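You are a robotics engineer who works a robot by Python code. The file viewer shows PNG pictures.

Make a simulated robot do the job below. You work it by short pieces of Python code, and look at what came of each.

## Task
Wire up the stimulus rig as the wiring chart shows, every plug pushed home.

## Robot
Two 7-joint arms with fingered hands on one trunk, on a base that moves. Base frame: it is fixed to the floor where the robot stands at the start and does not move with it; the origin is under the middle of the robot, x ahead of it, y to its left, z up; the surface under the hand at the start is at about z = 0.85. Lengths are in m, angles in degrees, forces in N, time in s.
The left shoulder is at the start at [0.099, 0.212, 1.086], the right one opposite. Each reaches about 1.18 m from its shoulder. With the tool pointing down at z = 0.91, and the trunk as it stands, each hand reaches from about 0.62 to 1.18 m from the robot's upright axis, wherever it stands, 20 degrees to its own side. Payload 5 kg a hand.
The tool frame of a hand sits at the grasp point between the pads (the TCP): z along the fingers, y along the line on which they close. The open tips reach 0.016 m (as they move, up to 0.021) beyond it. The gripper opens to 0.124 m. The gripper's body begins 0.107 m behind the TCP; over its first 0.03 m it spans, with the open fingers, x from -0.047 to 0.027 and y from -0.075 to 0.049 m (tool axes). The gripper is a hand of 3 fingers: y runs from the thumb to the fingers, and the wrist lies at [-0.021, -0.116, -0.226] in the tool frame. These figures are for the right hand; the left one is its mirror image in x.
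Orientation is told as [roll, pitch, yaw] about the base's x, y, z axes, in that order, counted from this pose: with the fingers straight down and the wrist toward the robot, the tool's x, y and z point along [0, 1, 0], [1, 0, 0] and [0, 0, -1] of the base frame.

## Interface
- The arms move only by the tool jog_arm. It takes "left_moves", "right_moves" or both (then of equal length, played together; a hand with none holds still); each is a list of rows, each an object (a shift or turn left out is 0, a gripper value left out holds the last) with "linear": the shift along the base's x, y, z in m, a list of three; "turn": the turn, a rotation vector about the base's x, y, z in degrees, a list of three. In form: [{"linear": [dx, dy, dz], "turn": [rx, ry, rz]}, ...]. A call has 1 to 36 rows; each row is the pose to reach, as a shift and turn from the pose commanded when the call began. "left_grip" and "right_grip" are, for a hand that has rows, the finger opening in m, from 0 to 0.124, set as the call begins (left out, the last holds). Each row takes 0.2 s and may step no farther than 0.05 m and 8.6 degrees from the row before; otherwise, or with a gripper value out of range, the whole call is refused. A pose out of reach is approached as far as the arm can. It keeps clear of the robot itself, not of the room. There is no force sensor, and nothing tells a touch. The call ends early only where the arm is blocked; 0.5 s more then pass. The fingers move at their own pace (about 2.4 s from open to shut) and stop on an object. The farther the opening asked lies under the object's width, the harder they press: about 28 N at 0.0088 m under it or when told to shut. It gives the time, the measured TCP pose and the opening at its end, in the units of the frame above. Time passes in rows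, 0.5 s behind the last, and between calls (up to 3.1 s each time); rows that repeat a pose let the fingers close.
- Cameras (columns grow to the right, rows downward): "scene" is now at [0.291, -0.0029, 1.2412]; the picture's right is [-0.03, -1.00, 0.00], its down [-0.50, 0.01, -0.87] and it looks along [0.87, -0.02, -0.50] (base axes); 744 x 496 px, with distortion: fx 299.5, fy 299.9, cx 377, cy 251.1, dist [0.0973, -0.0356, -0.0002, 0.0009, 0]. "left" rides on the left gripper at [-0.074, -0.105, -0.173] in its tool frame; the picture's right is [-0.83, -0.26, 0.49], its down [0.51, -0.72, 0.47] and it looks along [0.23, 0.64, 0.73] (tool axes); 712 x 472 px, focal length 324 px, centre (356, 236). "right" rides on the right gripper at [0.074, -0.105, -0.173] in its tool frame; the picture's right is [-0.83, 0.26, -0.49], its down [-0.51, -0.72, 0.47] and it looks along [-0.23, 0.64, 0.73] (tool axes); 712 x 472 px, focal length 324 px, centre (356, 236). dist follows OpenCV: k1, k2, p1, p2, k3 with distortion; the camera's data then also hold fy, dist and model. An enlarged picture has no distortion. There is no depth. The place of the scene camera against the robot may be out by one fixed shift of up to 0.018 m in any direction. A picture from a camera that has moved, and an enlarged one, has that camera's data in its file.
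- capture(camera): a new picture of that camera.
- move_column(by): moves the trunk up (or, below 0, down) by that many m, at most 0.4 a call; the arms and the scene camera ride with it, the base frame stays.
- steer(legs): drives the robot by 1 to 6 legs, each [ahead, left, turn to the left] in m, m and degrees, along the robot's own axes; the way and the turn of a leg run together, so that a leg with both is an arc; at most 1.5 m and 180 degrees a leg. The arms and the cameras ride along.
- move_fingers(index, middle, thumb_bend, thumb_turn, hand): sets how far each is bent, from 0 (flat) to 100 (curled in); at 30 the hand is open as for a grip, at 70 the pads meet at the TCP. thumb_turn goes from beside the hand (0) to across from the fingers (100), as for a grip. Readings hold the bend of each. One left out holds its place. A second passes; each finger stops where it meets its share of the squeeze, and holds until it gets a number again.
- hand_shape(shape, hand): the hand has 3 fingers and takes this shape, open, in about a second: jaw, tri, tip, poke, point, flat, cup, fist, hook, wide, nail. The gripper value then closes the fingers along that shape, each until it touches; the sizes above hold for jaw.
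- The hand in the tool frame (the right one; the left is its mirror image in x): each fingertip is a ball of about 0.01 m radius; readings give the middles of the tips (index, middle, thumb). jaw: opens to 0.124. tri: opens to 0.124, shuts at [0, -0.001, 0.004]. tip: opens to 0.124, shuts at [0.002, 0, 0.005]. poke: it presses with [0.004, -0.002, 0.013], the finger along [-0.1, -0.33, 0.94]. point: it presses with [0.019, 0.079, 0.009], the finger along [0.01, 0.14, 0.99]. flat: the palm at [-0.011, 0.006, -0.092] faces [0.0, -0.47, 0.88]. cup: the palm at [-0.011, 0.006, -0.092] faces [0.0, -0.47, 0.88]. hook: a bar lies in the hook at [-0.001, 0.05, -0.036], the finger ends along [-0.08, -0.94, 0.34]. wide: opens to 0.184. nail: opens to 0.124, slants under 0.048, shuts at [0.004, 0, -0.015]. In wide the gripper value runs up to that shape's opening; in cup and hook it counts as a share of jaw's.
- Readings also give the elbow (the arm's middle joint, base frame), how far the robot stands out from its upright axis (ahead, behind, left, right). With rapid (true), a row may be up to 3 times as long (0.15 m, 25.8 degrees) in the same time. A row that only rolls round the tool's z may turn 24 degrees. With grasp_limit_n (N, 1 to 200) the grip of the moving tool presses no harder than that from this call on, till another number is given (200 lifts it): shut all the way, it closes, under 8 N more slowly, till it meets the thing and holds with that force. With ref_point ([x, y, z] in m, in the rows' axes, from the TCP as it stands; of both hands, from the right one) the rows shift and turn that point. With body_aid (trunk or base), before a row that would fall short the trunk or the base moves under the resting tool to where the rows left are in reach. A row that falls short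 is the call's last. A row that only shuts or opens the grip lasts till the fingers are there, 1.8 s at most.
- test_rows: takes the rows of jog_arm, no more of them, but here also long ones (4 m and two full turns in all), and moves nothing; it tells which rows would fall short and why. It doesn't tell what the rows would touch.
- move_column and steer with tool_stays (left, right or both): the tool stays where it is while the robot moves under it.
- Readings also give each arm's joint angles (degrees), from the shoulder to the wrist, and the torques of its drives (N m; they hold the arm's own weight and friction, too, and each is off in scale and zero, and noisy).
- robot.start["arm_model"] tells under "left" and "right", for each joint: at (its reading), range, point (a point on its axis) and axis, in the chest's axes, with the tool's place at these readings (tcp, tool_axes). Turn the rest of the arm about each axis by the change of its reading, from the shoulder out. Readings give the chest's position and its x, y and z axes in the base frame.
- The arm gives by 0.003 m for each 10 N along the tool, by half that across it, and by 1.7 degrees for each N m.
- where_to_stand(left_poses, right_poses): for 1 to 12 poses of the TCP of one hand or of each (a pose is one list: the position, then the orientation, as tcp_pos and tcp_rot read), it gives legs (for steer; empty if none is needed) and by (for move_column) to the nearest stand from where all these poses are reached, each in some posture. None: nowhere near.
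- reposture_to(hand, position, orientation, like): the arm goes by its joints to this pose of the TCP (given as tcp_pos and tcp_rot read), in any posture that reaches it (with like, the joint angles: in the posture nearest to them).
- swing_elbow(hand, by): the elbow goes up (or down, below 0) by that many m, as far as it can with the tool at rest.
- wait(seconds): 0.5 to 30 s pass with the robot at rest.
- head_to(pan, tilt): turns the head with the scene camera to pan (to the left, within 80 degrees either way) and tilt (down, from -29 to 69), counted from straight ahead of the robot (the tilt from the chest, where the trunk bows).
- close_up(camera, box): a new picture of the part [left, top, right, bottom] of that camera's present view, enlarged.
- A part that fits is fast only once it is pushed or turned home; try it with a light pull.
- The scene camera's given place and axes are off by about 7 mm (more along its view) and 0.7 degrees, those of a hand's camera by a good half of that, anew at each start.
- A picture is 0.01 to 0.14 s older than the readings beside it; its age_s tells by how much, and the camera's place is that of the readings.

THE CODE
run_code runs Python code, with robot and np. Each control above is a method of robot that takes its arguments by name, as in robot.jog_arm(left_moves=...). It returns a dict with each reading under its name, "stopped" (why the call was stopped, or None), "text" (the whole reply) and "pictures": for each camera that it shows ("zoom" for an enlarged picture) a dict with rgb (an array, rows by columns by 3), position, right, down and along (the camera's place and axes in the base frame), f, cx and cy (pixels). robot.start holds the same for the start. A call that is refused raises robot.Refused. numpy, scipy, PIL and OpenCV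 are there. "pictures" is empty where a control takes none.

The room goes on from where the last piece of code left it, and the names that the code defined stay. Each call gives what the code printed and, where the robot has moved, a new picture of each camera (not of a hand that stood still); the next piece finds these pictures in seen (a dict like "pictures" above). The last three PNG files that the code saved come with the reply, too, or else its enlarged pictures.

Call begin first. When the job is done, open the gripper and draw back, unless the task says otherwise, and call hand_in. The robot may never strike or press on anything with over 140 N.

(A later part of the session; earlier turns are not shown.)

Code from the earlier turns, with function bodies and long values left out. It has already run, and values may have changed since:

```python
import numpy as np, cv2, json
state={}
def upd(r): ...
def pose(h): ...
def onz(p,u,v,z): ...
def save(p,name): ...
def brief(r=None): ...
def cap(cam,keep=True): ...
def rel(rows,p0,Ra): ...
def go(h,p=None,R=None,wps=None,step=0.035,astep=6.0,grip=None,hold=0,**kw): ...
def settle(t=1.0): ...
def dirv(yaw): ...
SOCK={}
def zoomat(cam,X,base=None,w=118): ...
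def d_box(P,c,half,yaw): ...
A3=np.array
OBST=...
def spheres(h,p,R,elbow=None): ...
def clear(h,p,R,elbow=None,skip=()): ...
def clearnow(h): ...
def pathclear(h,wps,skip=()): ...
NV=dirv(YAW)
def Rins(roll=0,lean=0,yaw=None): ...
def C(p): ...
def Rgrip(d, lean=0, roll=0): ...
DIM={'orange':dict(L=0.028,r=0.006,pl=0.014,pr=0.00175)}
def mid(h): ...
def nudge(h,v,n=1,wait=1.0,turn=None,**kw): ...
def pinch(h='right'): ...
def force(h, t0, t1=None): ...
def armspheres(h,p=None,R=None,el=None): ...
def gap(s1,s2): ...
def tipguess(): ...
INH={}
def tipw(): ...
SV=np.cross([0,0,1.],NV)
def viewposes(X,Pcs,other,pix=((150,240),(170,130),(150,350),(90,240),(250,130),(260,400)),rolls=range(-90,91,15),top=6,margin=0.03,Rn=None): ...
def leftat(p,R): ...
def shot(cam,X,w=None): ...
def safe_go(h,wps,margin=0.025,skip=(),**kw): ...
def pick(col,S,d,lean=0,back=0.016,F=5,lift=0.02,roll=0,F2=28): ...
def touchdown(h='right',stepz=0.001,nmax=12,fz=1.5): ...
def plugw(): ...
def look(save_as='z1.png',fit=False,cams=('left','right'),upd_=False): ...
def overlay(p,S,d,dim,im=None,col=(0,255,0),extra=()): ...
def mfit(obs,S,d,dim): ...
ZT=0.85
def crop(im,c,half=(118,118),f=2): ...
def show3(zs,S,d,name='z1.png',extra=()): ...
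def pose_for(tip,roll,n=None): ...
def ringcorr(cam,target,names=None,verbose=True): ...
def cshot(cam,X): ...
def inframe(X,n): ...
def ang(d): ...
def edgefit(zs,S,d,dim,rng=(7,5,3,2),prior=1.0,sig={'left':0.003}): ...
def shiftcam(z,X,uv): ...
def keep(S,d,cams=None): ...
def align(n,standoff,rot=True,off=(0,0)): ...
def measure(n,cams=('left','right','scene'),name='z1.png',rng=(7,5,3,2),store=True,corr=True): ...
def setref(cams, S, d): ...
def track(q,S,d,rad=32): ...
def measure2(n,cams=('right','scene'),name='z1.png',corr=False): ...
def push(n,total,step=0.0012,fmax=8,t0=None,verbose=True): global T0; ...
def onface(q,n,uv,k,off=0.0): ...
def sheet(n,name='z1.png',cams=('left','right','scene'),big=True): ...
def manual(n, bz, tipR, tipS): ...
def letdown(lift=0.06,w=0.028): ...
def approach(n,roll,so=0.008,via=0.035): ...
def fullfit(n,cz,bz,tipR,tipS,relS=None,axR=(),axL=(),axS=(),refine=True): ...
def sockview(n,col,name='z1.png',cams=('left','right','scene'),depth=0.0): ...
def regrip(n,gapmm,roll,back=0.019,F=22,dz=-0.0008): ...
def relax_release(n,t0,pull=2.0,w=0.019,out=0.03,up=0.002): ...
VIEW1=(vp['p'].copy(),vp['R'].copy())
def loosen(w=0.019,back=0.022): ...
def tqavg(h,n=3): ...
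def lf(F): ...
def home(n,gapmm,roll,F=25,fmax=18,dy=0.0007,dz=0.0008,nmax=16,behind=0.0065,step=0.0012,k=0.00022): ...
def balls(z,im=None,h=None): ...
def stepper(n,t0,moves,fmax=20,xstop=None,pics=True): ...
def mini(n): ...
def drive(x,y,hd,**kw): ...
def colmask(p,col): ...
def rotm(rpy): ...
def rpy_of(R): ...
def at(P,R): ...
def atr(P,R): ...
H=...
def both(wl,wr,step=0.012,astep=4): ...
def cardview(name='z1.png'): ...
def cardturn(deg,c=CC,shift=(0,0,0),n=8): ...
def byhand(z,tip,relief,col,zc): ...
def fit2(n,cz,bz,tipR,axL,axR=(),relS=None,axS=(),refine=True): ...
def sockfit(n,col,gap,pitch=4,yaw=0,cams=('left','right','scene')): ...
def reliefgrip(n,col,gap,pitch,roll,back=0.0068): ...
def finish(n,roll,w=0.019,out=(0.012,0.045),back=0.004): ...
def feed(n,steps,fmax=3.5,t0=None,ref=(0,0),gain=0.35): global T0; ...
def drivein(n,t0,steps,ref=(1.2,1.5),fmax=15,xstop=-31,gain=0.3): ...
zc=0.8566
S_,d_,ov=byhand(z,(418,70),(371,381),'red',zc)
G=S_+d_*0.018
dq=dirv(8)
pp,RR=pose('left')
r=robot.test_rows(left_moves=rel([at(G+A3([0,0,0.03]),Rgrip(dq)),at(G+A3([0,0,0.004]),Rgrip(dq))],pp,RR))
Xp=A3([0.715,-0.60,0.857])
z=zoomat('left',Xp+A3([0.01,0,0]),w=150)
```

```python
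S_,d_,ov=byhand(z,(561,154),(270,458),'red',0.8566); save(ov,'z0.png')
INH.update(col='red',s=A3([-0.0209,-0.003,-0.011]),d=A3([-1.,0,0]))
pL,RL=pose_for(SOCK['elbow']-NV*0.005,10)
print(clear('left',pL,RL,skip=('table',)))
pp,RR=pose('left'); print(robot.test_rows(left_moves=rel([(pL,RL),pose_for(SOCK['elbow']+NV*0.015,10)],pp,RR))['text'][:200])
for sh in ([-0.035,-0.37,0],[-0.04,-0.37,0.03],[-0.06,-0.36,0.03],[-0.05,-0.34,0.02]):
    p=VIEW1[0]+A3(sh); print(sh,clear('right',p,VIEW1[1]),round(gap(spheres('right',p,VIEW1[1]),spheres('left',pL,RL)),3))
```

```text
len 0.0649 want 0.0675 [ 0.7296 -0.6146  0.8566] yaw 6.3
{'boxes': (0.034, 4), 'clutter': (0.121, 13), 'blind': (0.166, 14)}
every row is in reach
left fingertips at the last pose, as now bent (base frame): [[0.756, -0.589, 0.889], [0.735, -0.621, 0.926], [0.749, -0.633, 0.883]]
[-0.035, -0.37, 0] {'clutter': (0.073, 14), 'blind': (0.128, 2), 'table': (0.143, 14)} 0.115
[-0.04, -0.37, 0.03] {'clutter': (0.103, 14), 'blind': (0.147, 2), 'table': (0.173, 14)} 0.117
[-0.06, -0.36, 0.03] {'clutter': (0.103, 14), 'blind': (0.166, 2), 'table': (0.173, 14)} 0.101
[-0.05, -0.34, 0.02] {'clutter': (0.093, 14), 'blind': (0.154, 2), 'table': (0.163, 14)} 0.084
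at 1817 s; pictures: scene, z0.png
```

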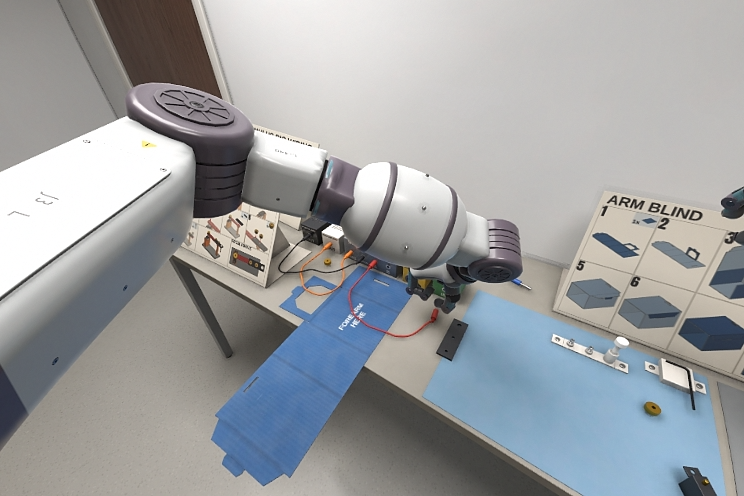

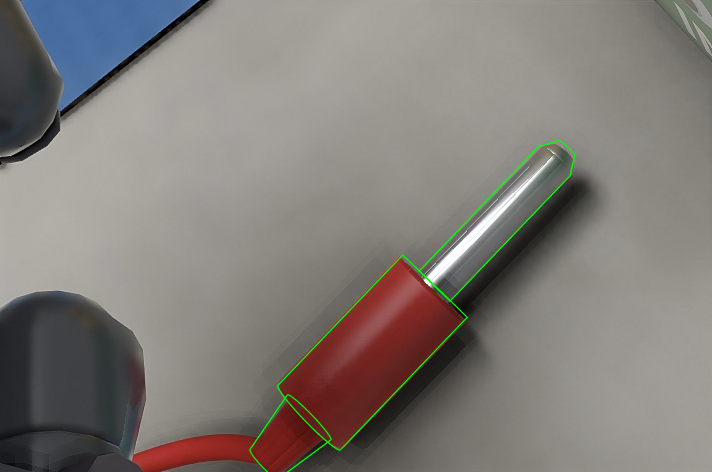

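```python
upd(robot.head_to(pan=-48,tilt=42)); a=cap('scene',False); save(a,'a.png'); upd(robot.head_to(pan=5,tilt=38))
```

```text
at 1821 s; pictures: scene, a.png
```

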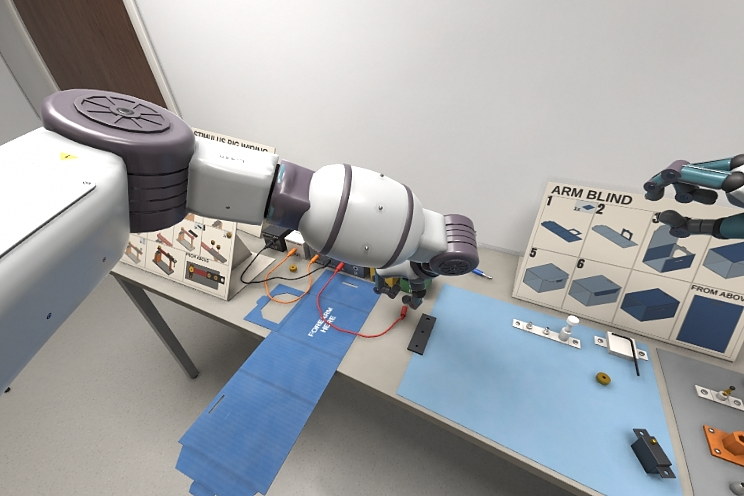

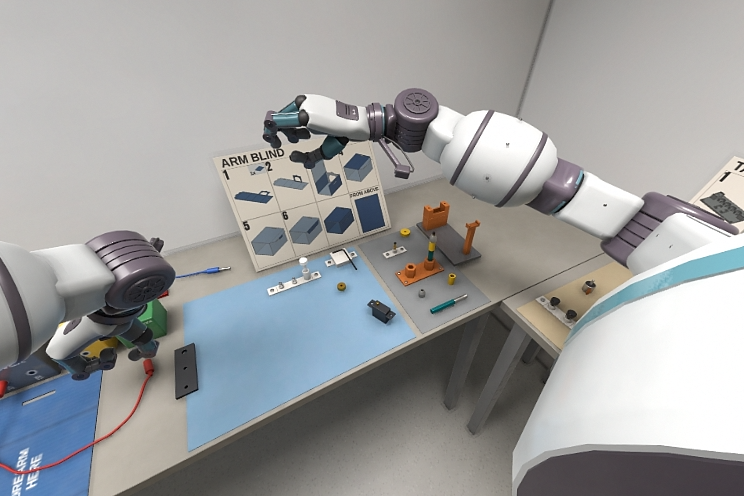

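```python
def height(p,foot,top):
    F=onz(C(p),*foot,0.852); best=min(((np.linalg.norm(onz(C(p),*top,z)[:2]-F[:2]),z) for z in np.arange(0.85,1.2,0.002))); return np.round(F,3),round(best[1],3),round(best[0],3)
print('rod',height(a,(428,268),(434,232)),'post',height(a,(467,254),(473,224)),'fork',height(a,(436,229),(437,205)),'white',height(a,(306,279),(303,260)))
print('table2 corner',onz(C(a),503,301,0.85),'chart2',onz(C(a),668,215,0.85),onz(C(a),585,290,0.86))
OBST['clutter2']=lambda P:d_box(P,A3([0.65,-1.45,ZT+0.05]),A3([0.13,0.17,0.07]),-5)
```

```text
rod (array([ 0.618, -1.263,  0.852]), np.float64(0.978), np.float64(0.002)) post (array([ 0.601, -1.392,  0.852]), np.float64(0.958), np.float64(0.004)) fork (array([ 0.739, -1.396,  0.852]), np.float64(0.94), np.float64(0.008)) white (array([ 0.766, -0.966,  0.852]), np.float64(0.92), np.float64(0.004))
table2 corner [ 0.434  -1.3414  0.85  ] chart2 [ 0.3953 -2.0316  0.85  ] [ 0.3497 -1.5212  0.86  ]
at 1821 s; pictures: none, as the robot has not moved
```

```python
OBST['clutter2']=lambda P:d_box(P,A3([0.67,-1.42,ZT+0.06]),A3([0.10,0.175,0.07]),-5)
upd(robot.swing_elbow(hand='right',by=0.10)); print(state['right_elbow'],clearnow('right'))
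VE=(VIEW1[0]+A3([-0.04,-0.35,0.045]),VIEW1[1])
safe_go('right',[(VE[0]+A3([0,0,0.05]),VE[1])],step=0.025); print(state['right_elbow'],clearnow('right'))
if state['right_elbow'][2]<1.13: upd(robot.swing_elbow(hand='right',by=0.08))
safe_go('right',[VE],step=0.025); settle(1.5); brief(); print(clearnow('right'),gap(armspheres('left'),armspheres('right')))
ringcorr('right','elbow',names=['elbow','wrist','B']); ringcorr('scene','elbow',names=['elbow','wrist','B'])
```

```text
[0.2785, -1.4322, 1.2017] {'clutter2': (0.188, 19), 'blind': (0.23, 2), 'clutter': (0.236, 14)}
[0.3051, -1.3811, 1.1007] {'clutter2': (0.104, 19), 'clutter': (0.169, 14), 'table': (0.176, 23)}
OFF TARGET right 0.0042 0.29
left [0.6924, -0.601, 0.9108] [0.2, 0.1, 76.3] w 0.0244 nail q [113.7, 15.4, -115.3, 93.7, 68.2, -94.3, 142.4] elb [0.4239, -0.3727, 1.3196]
right [0.7887, -0.9217, 1.0814] [-36.2, -49.2, 93.5] w 0.0248 nail q [37.0, 65.8, -21.4, 103.6, 156.6, -28.7, -111.4] elb [0.3105, -1.3902, 1.1167]
t 1826.9 base [0.0033, -0.8032, 15.5] chest [0.033, -0.7963, 1.3153] trunk [-0.494, 0.069] out [0.77, 0.26, 0.392, 0.733]
{'clutter2': (0.082, 17), 'clutter': (0.119, 14), 'blind': (0.153, 2)} 0.1501548452916153
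right corr mm [ 0.02 -0.07 -0.16] {'elbow': [0.0, 0.0, 0.1], 'wrist': [-0.3, 0.2, 0.2]}
scene corr mm [-0.03  0.12  0.04] {'B': [0.0, -0.1, -0.0]}
at 1827 s; pictures: scene, right, 3133_zoom.png, 3134_zoom.png, 3135_zoom.png
```

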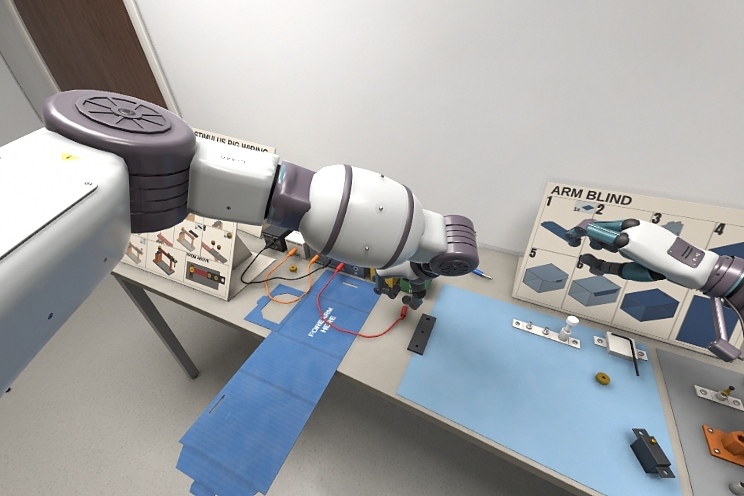

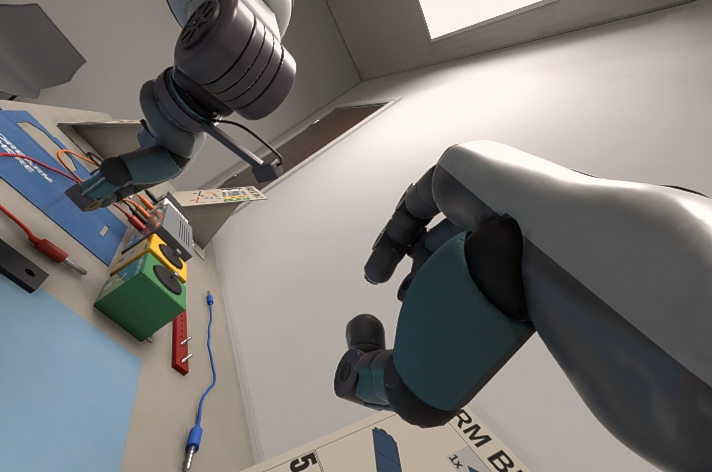

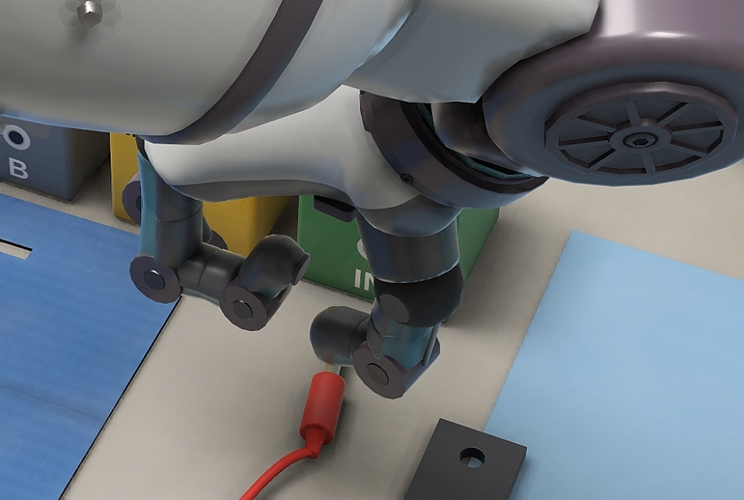

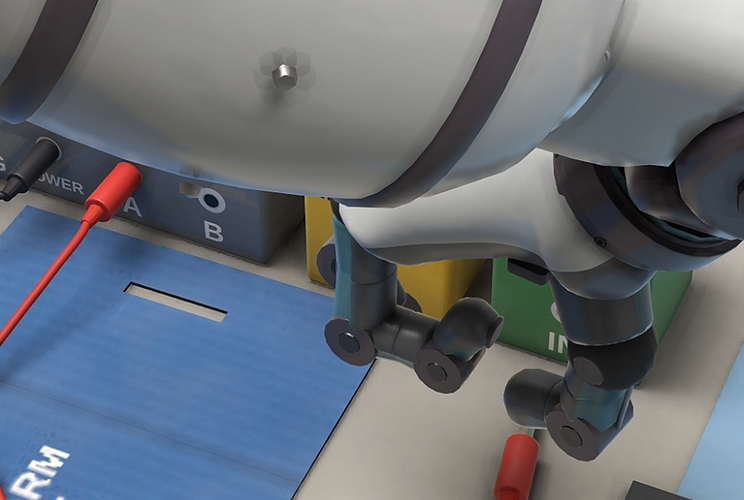

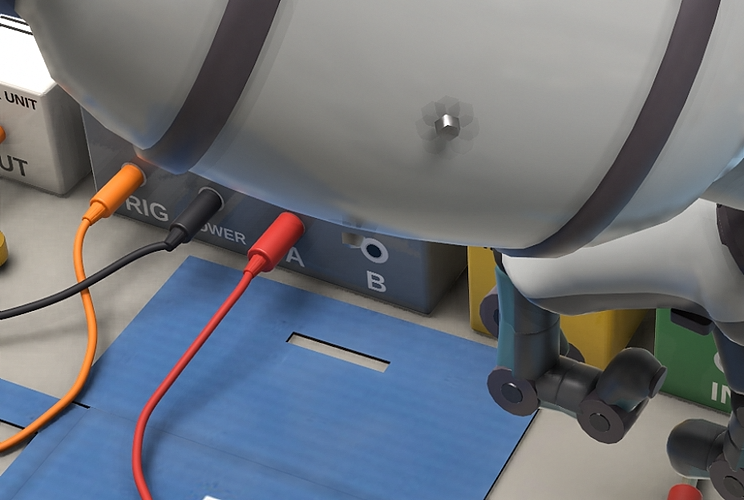

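```python
pick('red',S_,d_,back=0.017,F=5,F2=None,lift=0.021,roll=-1)
INH['s']=INH['s']+A3([-0.001,-0.001,0.0005])
assert state['left_grip_width']>0.005
p1,R1=pose_for(SOCK['elbow']-NV*0.018+A3([0,0,0.002]),8); p2,R2=pose_for(SOCK['elbow']-NV*0.009,8)
print(pathclear(H,[(p1,R1),(p2,R2)],skip=('table',)))
go(H,wps=[(p1,R1),(p2,R2)],step=0.006,astep=3); settle(2); brief()
ringcorr('right','elbow',names=['elbow','wrist','B']); ringcorr('scene','elbow',names=['wrist','B'])
cz,bz=sheet('elbow')
```

```text
touch at [ 0.7134 -0.6168  0.861 ] [1.5 1.7 3.7]
width 0.0084 in hand [-0.0201 -0.0024 -0.0123] [-1.      0.0016  0.0052]
(0.039, 'boxes', 4, [0.725, -0.604, 0.869])
left [0.7235, -0.6038, 0.8703] [-0.4, -8.3, 84.8] w 0.0079 nail q [109.7, 6.7, -118.7, 80.8, 68.1, -98.9, 147.5] elb [0.4497, -0.4397, 1.2845]
right [0.7889, -0.922, 1.0817] [-36.1, -49.2, 93.3] w 0.0248 nail q [37.0, 65.8, -21.4, 103.6, 156.6, -28.7, -111.4] elb [0.3094, -1.3853, 1.1178]
t 1845.6 base [0.0033, -0.8032, 15.5] chest [0.0317, -0.7965, 1.3153] trunk [-0.494, 0.069] out [0.79, 0.26, 0.325, 0.733]
right corr mm [ 0.15 -0.07 -0.07] {'wrist': [-0.3, 0.1, 0.1], 'B': [0.8, -0.3, -0.3]}
scene corr mm [0.02 0.11 0.08] {'B': [-0.0, -0.1, -0.1]}
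at 1846 s; pictures: scene, left, z1.png
```

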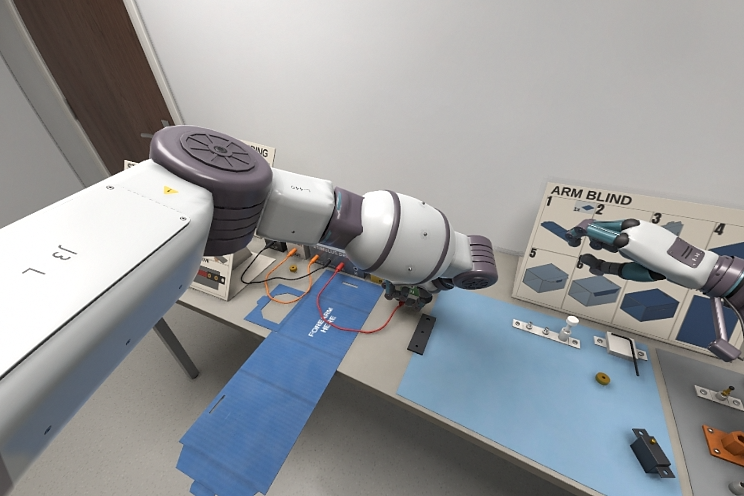

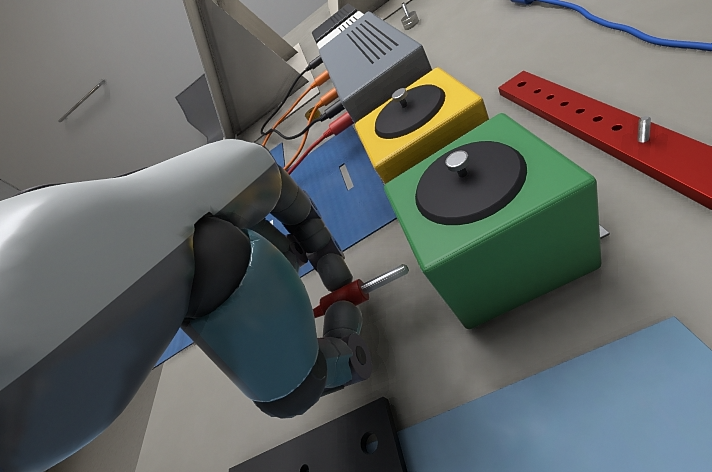

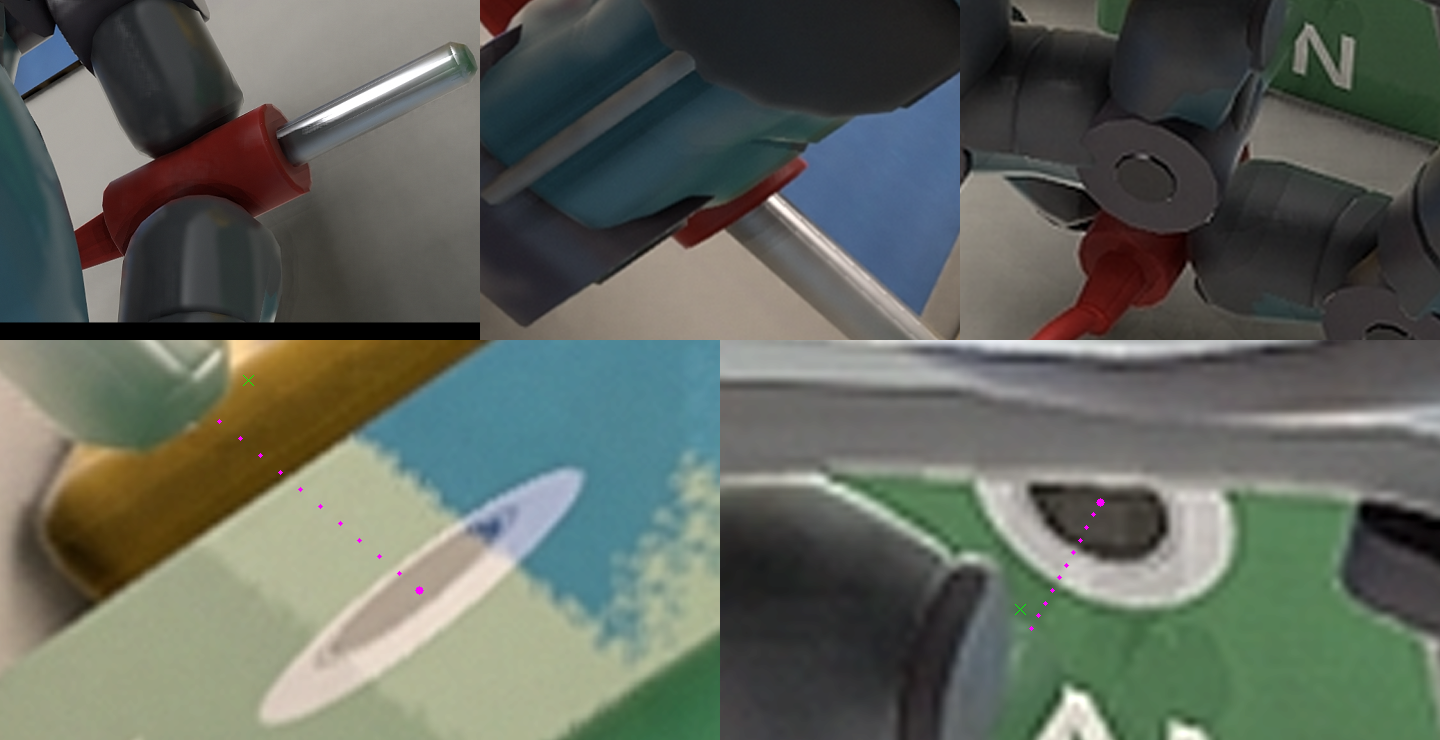

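```python
fit2('elbow',cz,bz,(190,417),[(285,145),(470,60),(112,215)],axR=[(752,212),(895,330)],relS=(1093,318))
```

```text
res [ 0.    0.04  0.14  0.06 -1.02  0.75 -0.49 -0.48 -0.11]
manual [-11.3   -2.76   0.46] [-5.4  0.2]
refined [-11.74  -1.79  -0.02] [-4.7  0.3]
at 1846 s; pictures: z0.png
```

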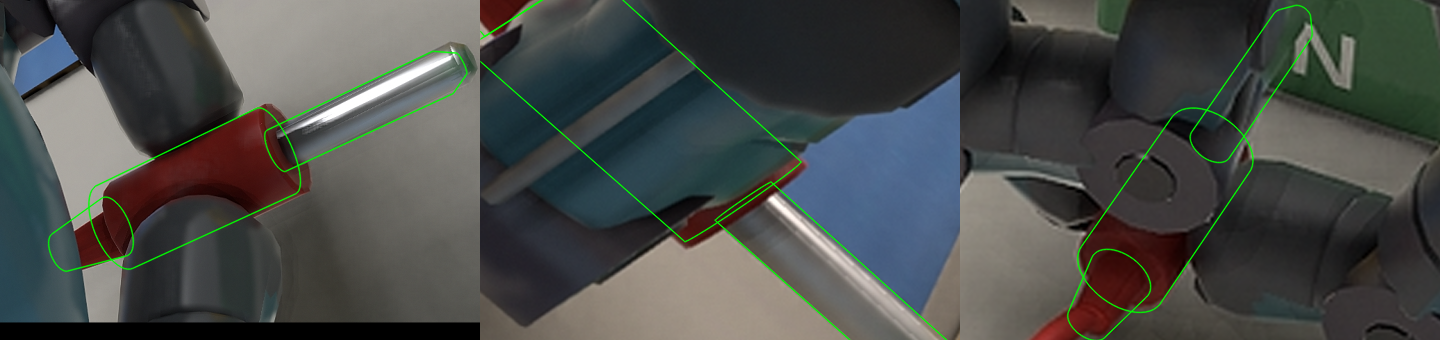

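```python
align('elbow',0.0038); print(clearnow('left'),state['left_grip_width'],state['left_joint angles'])
ringcorr('right','elbow',names=['wrist','B']); ringcorr('scene','elbow',names=['wrist','B'])
cz,bz=sheet('elbow'); print(inframe(tipw(),'elbow'),ang(plugw()[1]))
```

```text
{'table': (0.022, 1), 'boxes': (0.035, 2), 'clutter': (0.127, 13)} 0.0079 [108.6, 5.2, -117.4, 76.3, 70.2, -100.6, 147.9]
right corr mm [ 0.3  -0.13 -0.14] {'wrist': [-0.3, 0.1, 0.1]}
scene corr mm [0.12 0.03 0.13] {'wrist': [-0.1, -0.0, -0.2], 'B': [-0.0, -0.1, -0.1]}
[-3.12 -0.49 -1.61] [-0.4 -0.1]
at 1848 s; pictures: scene, left, z1.png
```

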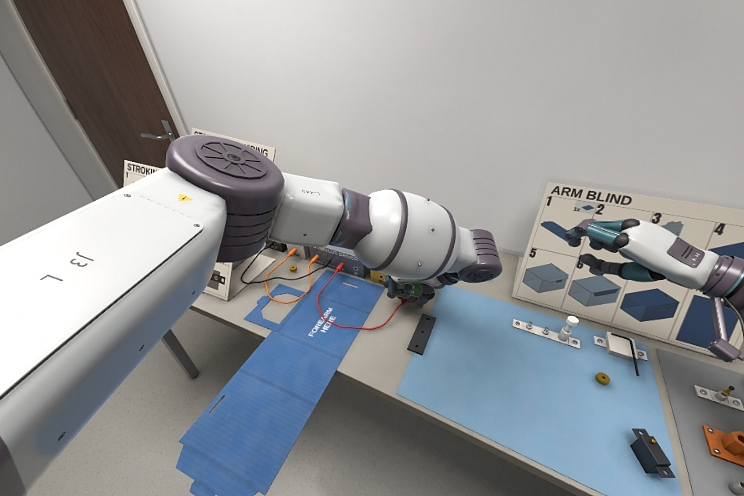

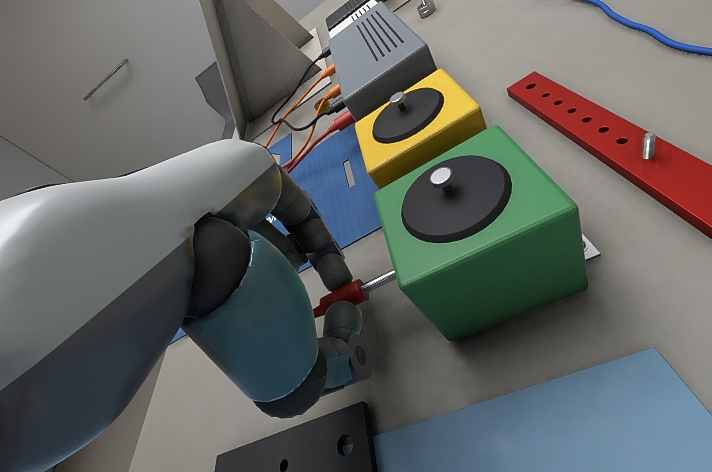

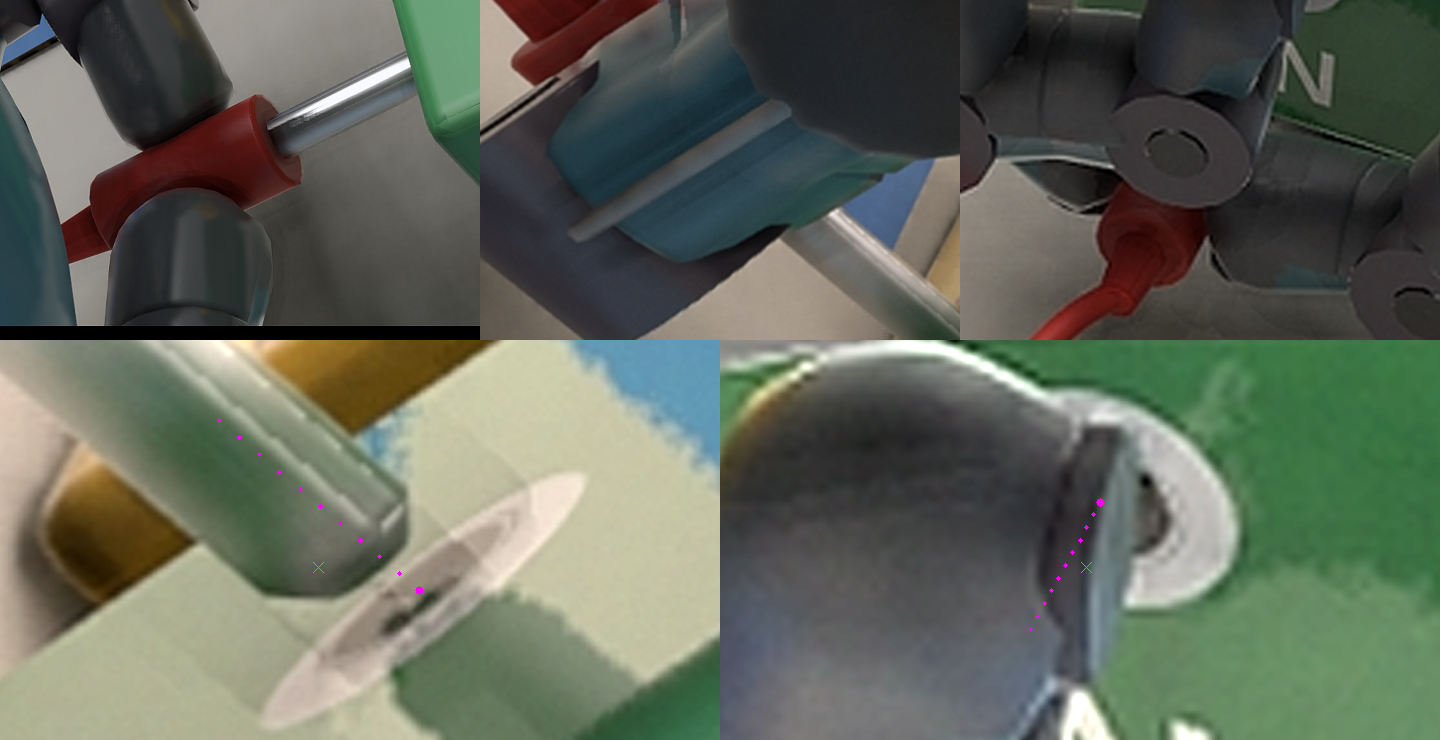

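```python
fit2('elbow',cz,bz,(364,566),[(276,135),(415,73),(100,205)],axR=[(812,220),(940,325)],relS=(1122,297))
```

```text
res [-0.01 -0.02  0.1   0.07 -0.96  0.73 -0.52 -0.48  0.09]
manual [-2.26 -0.97 -0.26] [-0.3 -2. ]
refined [-2.27 -0.44 -0.77] [ 0.3 -2.4]
at 1848 s; pictures: z0.png
```

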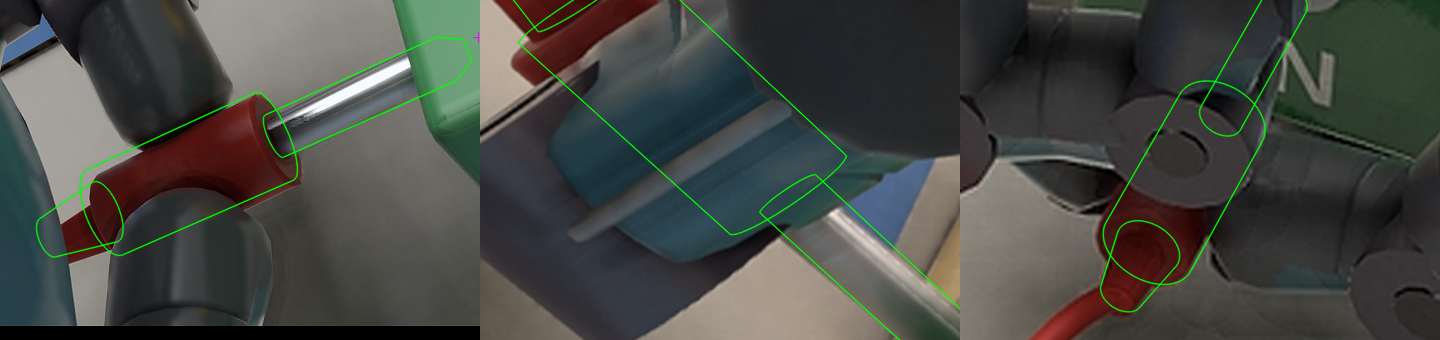

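```python
S1,d1=plugw(); tip=S1+d1*DIM['red']['pl']; d1=NV+A3([0,0,-0.005]); d1/=np.linalg.norm(d1); keep(tip-d1*DIM['red']['pl'],d1)
nudge(H,SV*0.0005+A3([0,0,0.0005]),wait=0.5); print(inframe(tipw(),'elbow'))
feed('elbow',[1.2,1.2,1.2,1.5,2,2,2,2,2],ref=(0,0),fmax=2.8); print(clearnow('left'),inframe(pinch(H),'elbow'))
cz,bz=sheet('elbow')
```

```text
[-2.27 -0.44 -0.77]
0 tip [-0.51  0.13  0.13] F [-0.5  0.2  0.6] 0.0079
1 tip [ 2.23 -0.22  1.53] F [ 0.4 -0.2  1.3] 0.0079
2 tip [ 1.18  0.07 -0.39] F [-0.4 -1.5  2. ] 0.0079
3 tip [ 4.24 -0.23  0.63] F [-0.3 -0.7  0.6] 0.0079
4 tip [ 6.36  0.58 -0.37] F [-0.1  0.8 -0.2] 0.0079
5 tip [8.52 1.27 0.13] F [ 0.2 -0.7  1.5] 0.0079
6 tip [10.32  1.12  0.61] F [-0.4 -0.5  1.1] 0.0079
7 tip [12.39 -1.7   0.01] F [-2.6 -0.7  0.6] 0.0079
8 tip [13.56 -1.29  0.01] F [-3.4 -1.3  1.5] 0.0078
{'boxes': (0.019, 2), 'table': (0.023, 1), 'clutter': (0.127, 13)} [-32.49  -1.94   4.73]
at 1858 s; pictures: scene, left, z1.png
```

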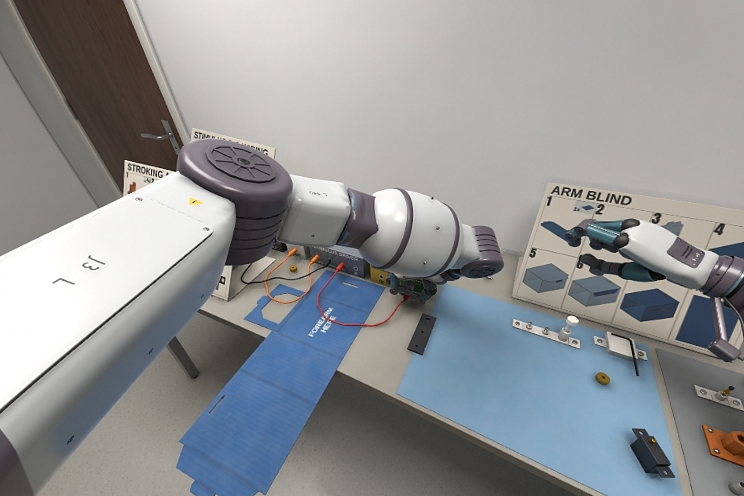

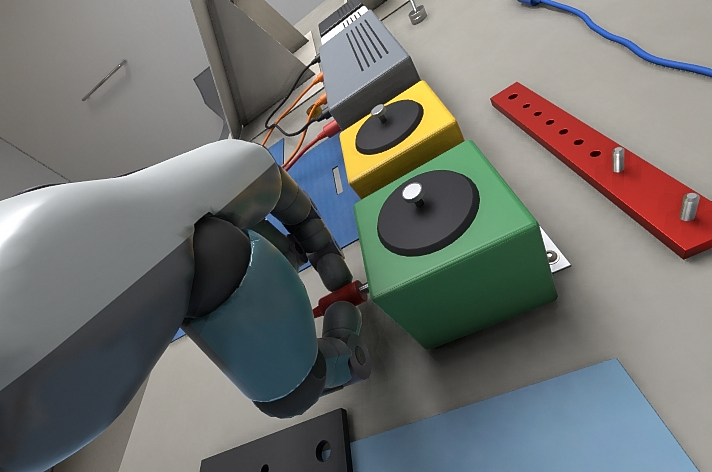

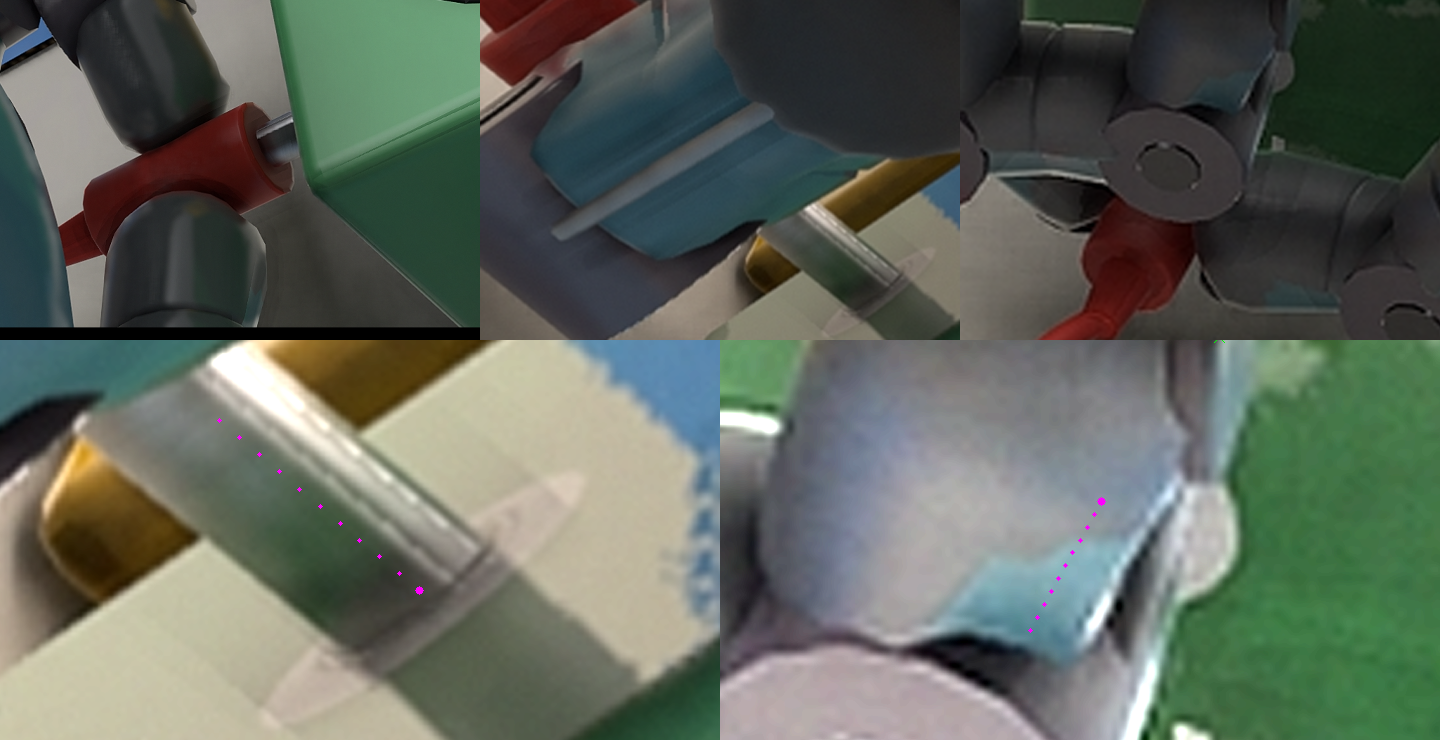

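```python
def torelief(n,col,gap,roll,z=0.0007):
    upd(robot.jog_arm(left_moves=[{}]*4,left_grip=0.018))
    nudge(H,-NV*0.016,n=3,wait=0)
    Rg=Rins(roll,0); G=SOCK[n]-NV*(gap+DIM[col]['L']+0.0068)+SV*0.0013+A3([0,0,z])
    go(H,G-Rg@mid(H),Rg,step=0.004,astep=2.5); settle(1.5); print(inframe(pinch(H),n),'want',inframe(G,n))
    dv=G-pinch(H)
    if np.linalg.norm(dv)>0.0012: nudge(H,dv*0.5,wait=1.0); print(inframe(pinch(H),n))
    sockfit(n,col,gap,pitch=1.3)
torelief('elbow','red',0.018,12)
```

```text
[-53.8    0.83  -0.8 ] want [-52.8   1.3   0.7]
[-51.21   2.08   0.9 ]
at 1865 s; pictures: scene, left, z1.png
```

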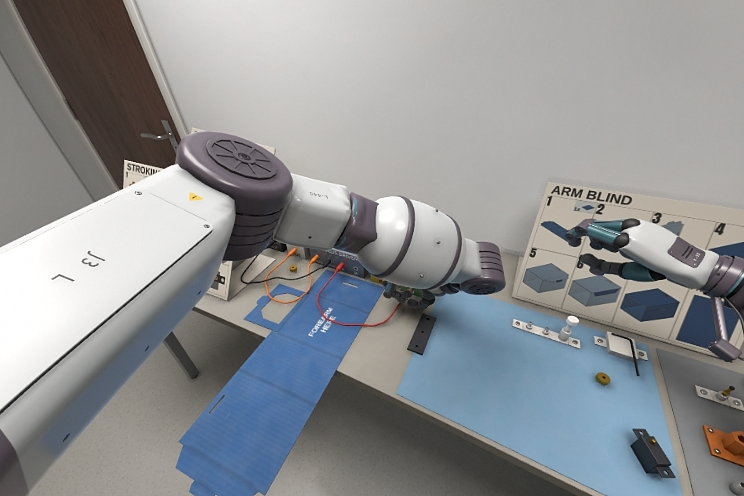

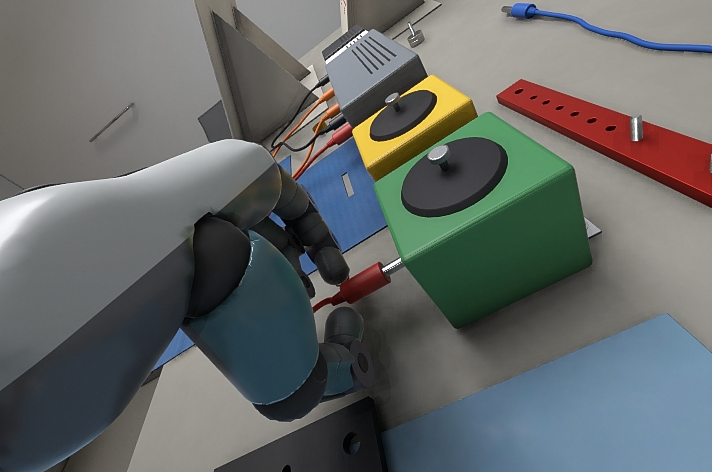

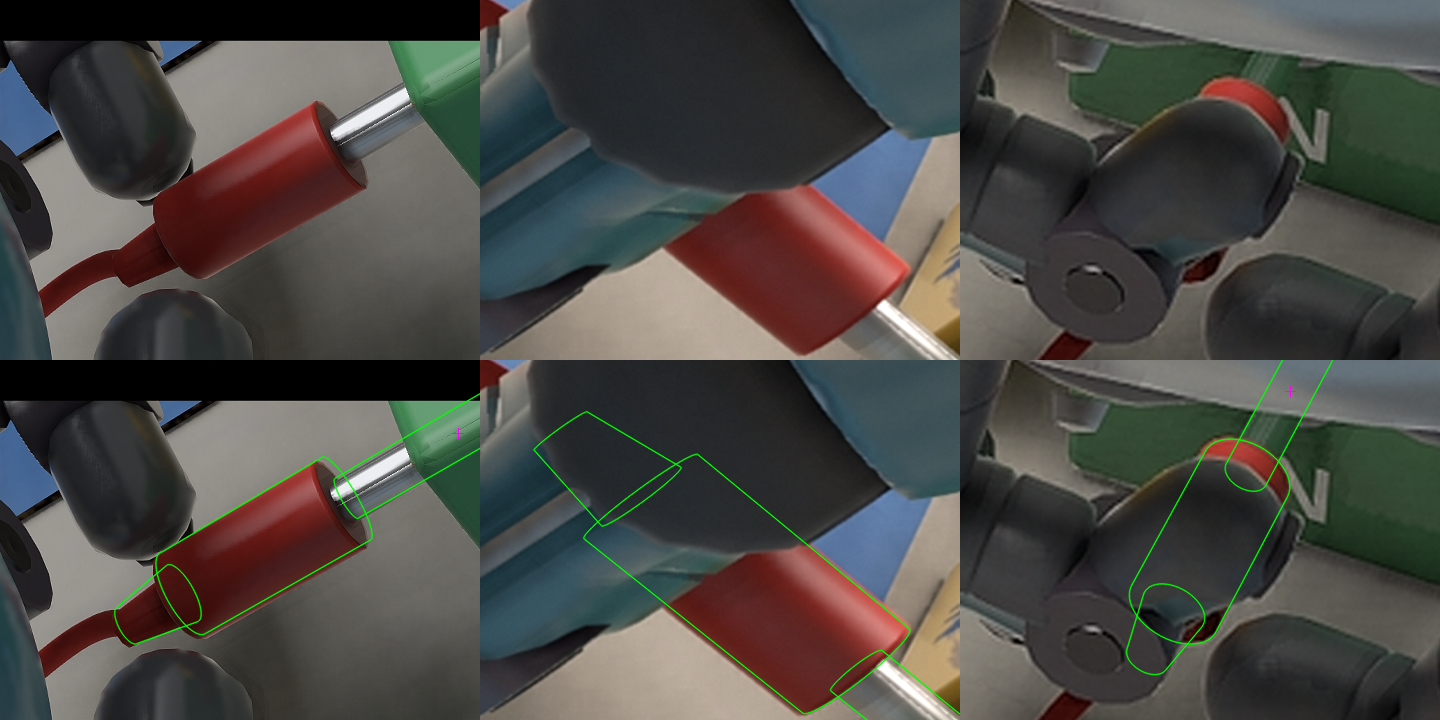

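```python
nudge(H,-NV*0.0008,wait=0.5)
t0=tqavg(H)
upd(robot.jog_arm(left_moves=[{}]*8,left_grip=0.0,grasp_limit_n=5)); settle(0.5)
print(state['left_grip_width'],inframe(pinch(H),'elbow'),lf(force(H,t0,tqavg(H,2))))
S_,d_=sockfit('elbow','red',0.018,pitch=0)
assert state['left_grip_width']>0.0025
upd(robot.jog_arm(left_moves=[{}]*4,left_grip=0.0,grasp_limit_n=12))
drivein('elbow',t0,[1.5,2,2,2,2,2,2,2,1.5,1.5,1.5,1.2,1.2],ref=(1.0,1.3),fmax=16,xstop=-32); print(clearnow('left'))
```

```text
0.0054 [-52.78  -0.9    0.69] [-1.8 -0.4  0.2]
0 1.5 [0.3 0.2] [-51.64   1.55   1.15] [-3.4  0.7  0.5] 0.0027
1 2 [-0.2  0. ] [-48.87   1.9    1.85] [-3.1  1.3 -1.1] 0.0027
2 2 [-0.3 -0.2] [-48.21   1.37   0.95] [-3.1  0.4  0.4] 0.0027
3 2 [-0.1  0.1] [-46.28   0.85   0.56] [-5.9  1.  -0.7] 0.0027
4 2 [0.  0.2] [-45.74   1.5    1.96] [-8.8  0.4 -1.3] 0.0026
5 2 [-0.2 -0.2] [-45.46   2.27   2.22] [-12.    0.2  -1.5] 0.0024
6 2 [-0.4 -0.3] [-40.77   1.8    0.91] [-8.5  0.4 -0.5] 0.0024
7 2 [-0.2  0.1] [-39.25   1.64   2.01] [-9.   1.1 -1.5] 0.0024
8 1.5 [-0.2 -0.2] [-37.95   0.56   0.61] [-8.9  0.9 -1.5] 0.0024
9 1.5 [0.1 0.2] [-37.41   1.21   1.91] [-8.9  0.7 -1.4] 0.0024
10 1.5 [-0.1 -0.2] [-35.71   0.26   1.81] [-9.4  0.1 -1.2] 0.0024
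11 1.2 [ 0.2 -0.2] [-35.78   1.06   1.81] [-9.3  0.1 -0.9] 0.0024
12 1.2 [-0.  -0.2] [-34.84   0.34   0.62] [-11.7   0.9  -2.1] 0.0024
{'table': (0.016, 2), 'boxes': (0.018, 4), 'clutter': (0.106, 13)}
at 1892 s; pictures: scene, left, z1.png, z0.png
```

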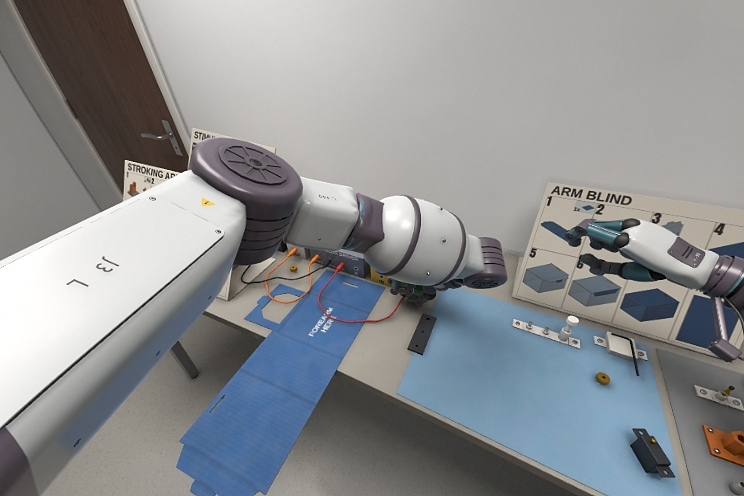

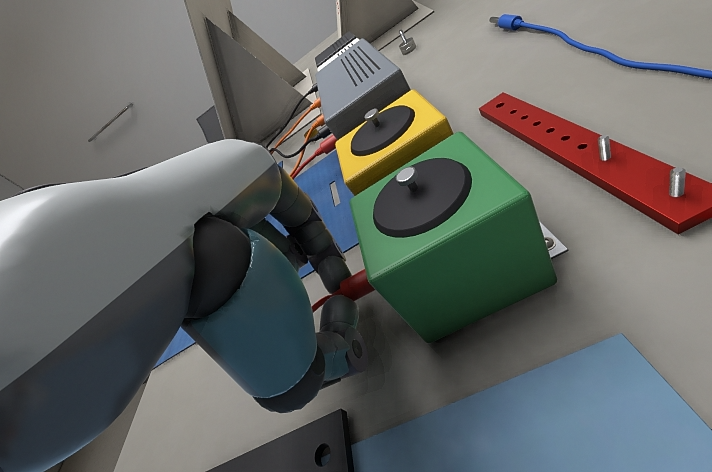

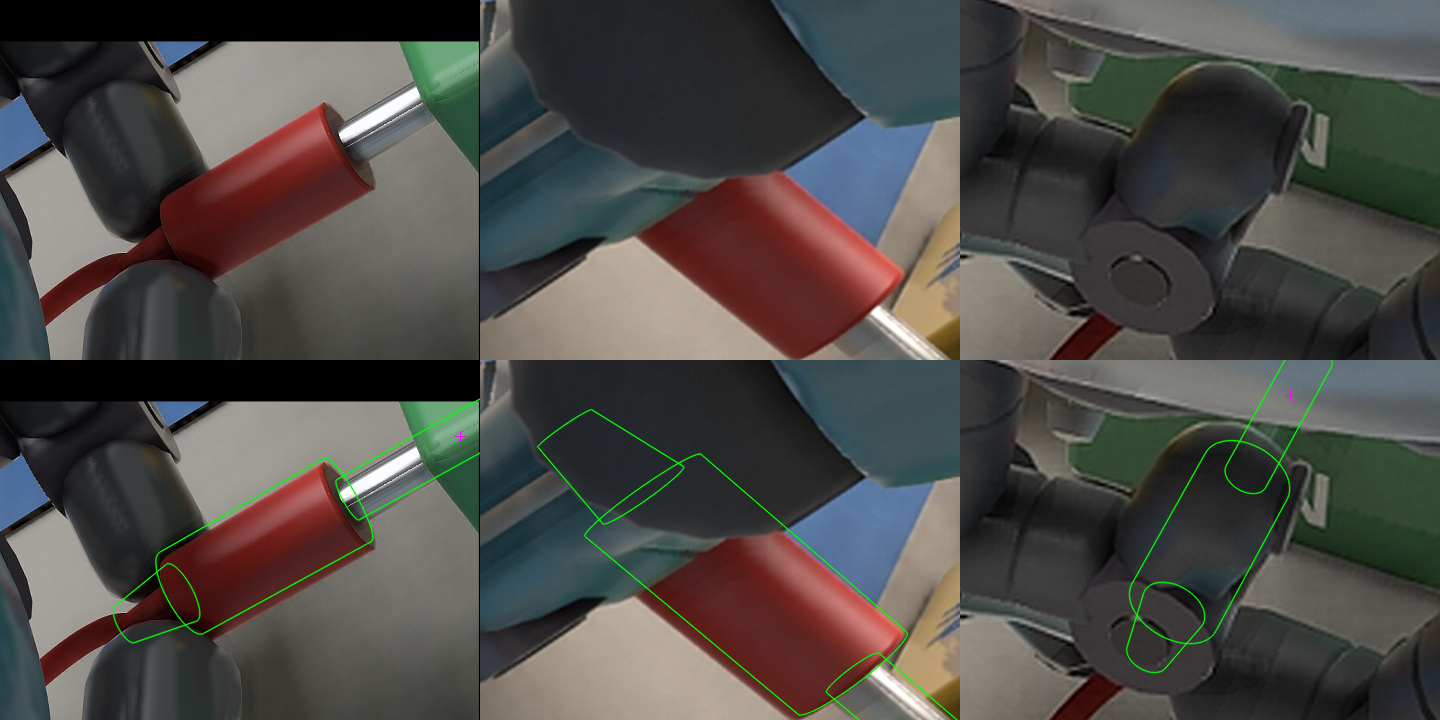

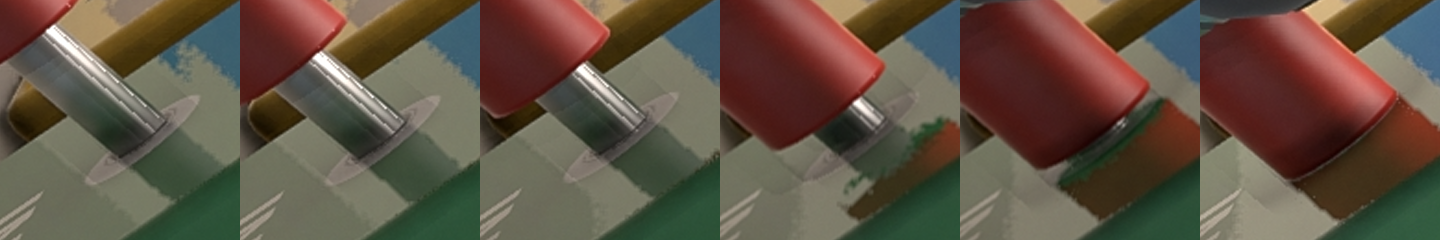

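```python
drivein('elbow',t0,[1.0,1.0,0.8],ref=(1.0,1.3),fmax=13.5,xstop=-30.5)
finish('elbow',12,w=0.021,out=(0.012,0.07)); print(clearnow('left')); ringcorr('right','elbow',names=['B','wrist'],verbose=False); _=sockview('elbow','red',depth=0.0)
```

```text
0 1.0 [0.2 0.2] [-34.55   0.47   0.82] [-13.7  -1.1  -2.3] 0.0024
light pull [5.4 0.8 0.3]
{'boxes': (0.042, 1), 'table': (0.087, 2), 'clutter': (0.171, 13)}
at 1911 s; pictures: scene, left, z0.png, z1.png
```

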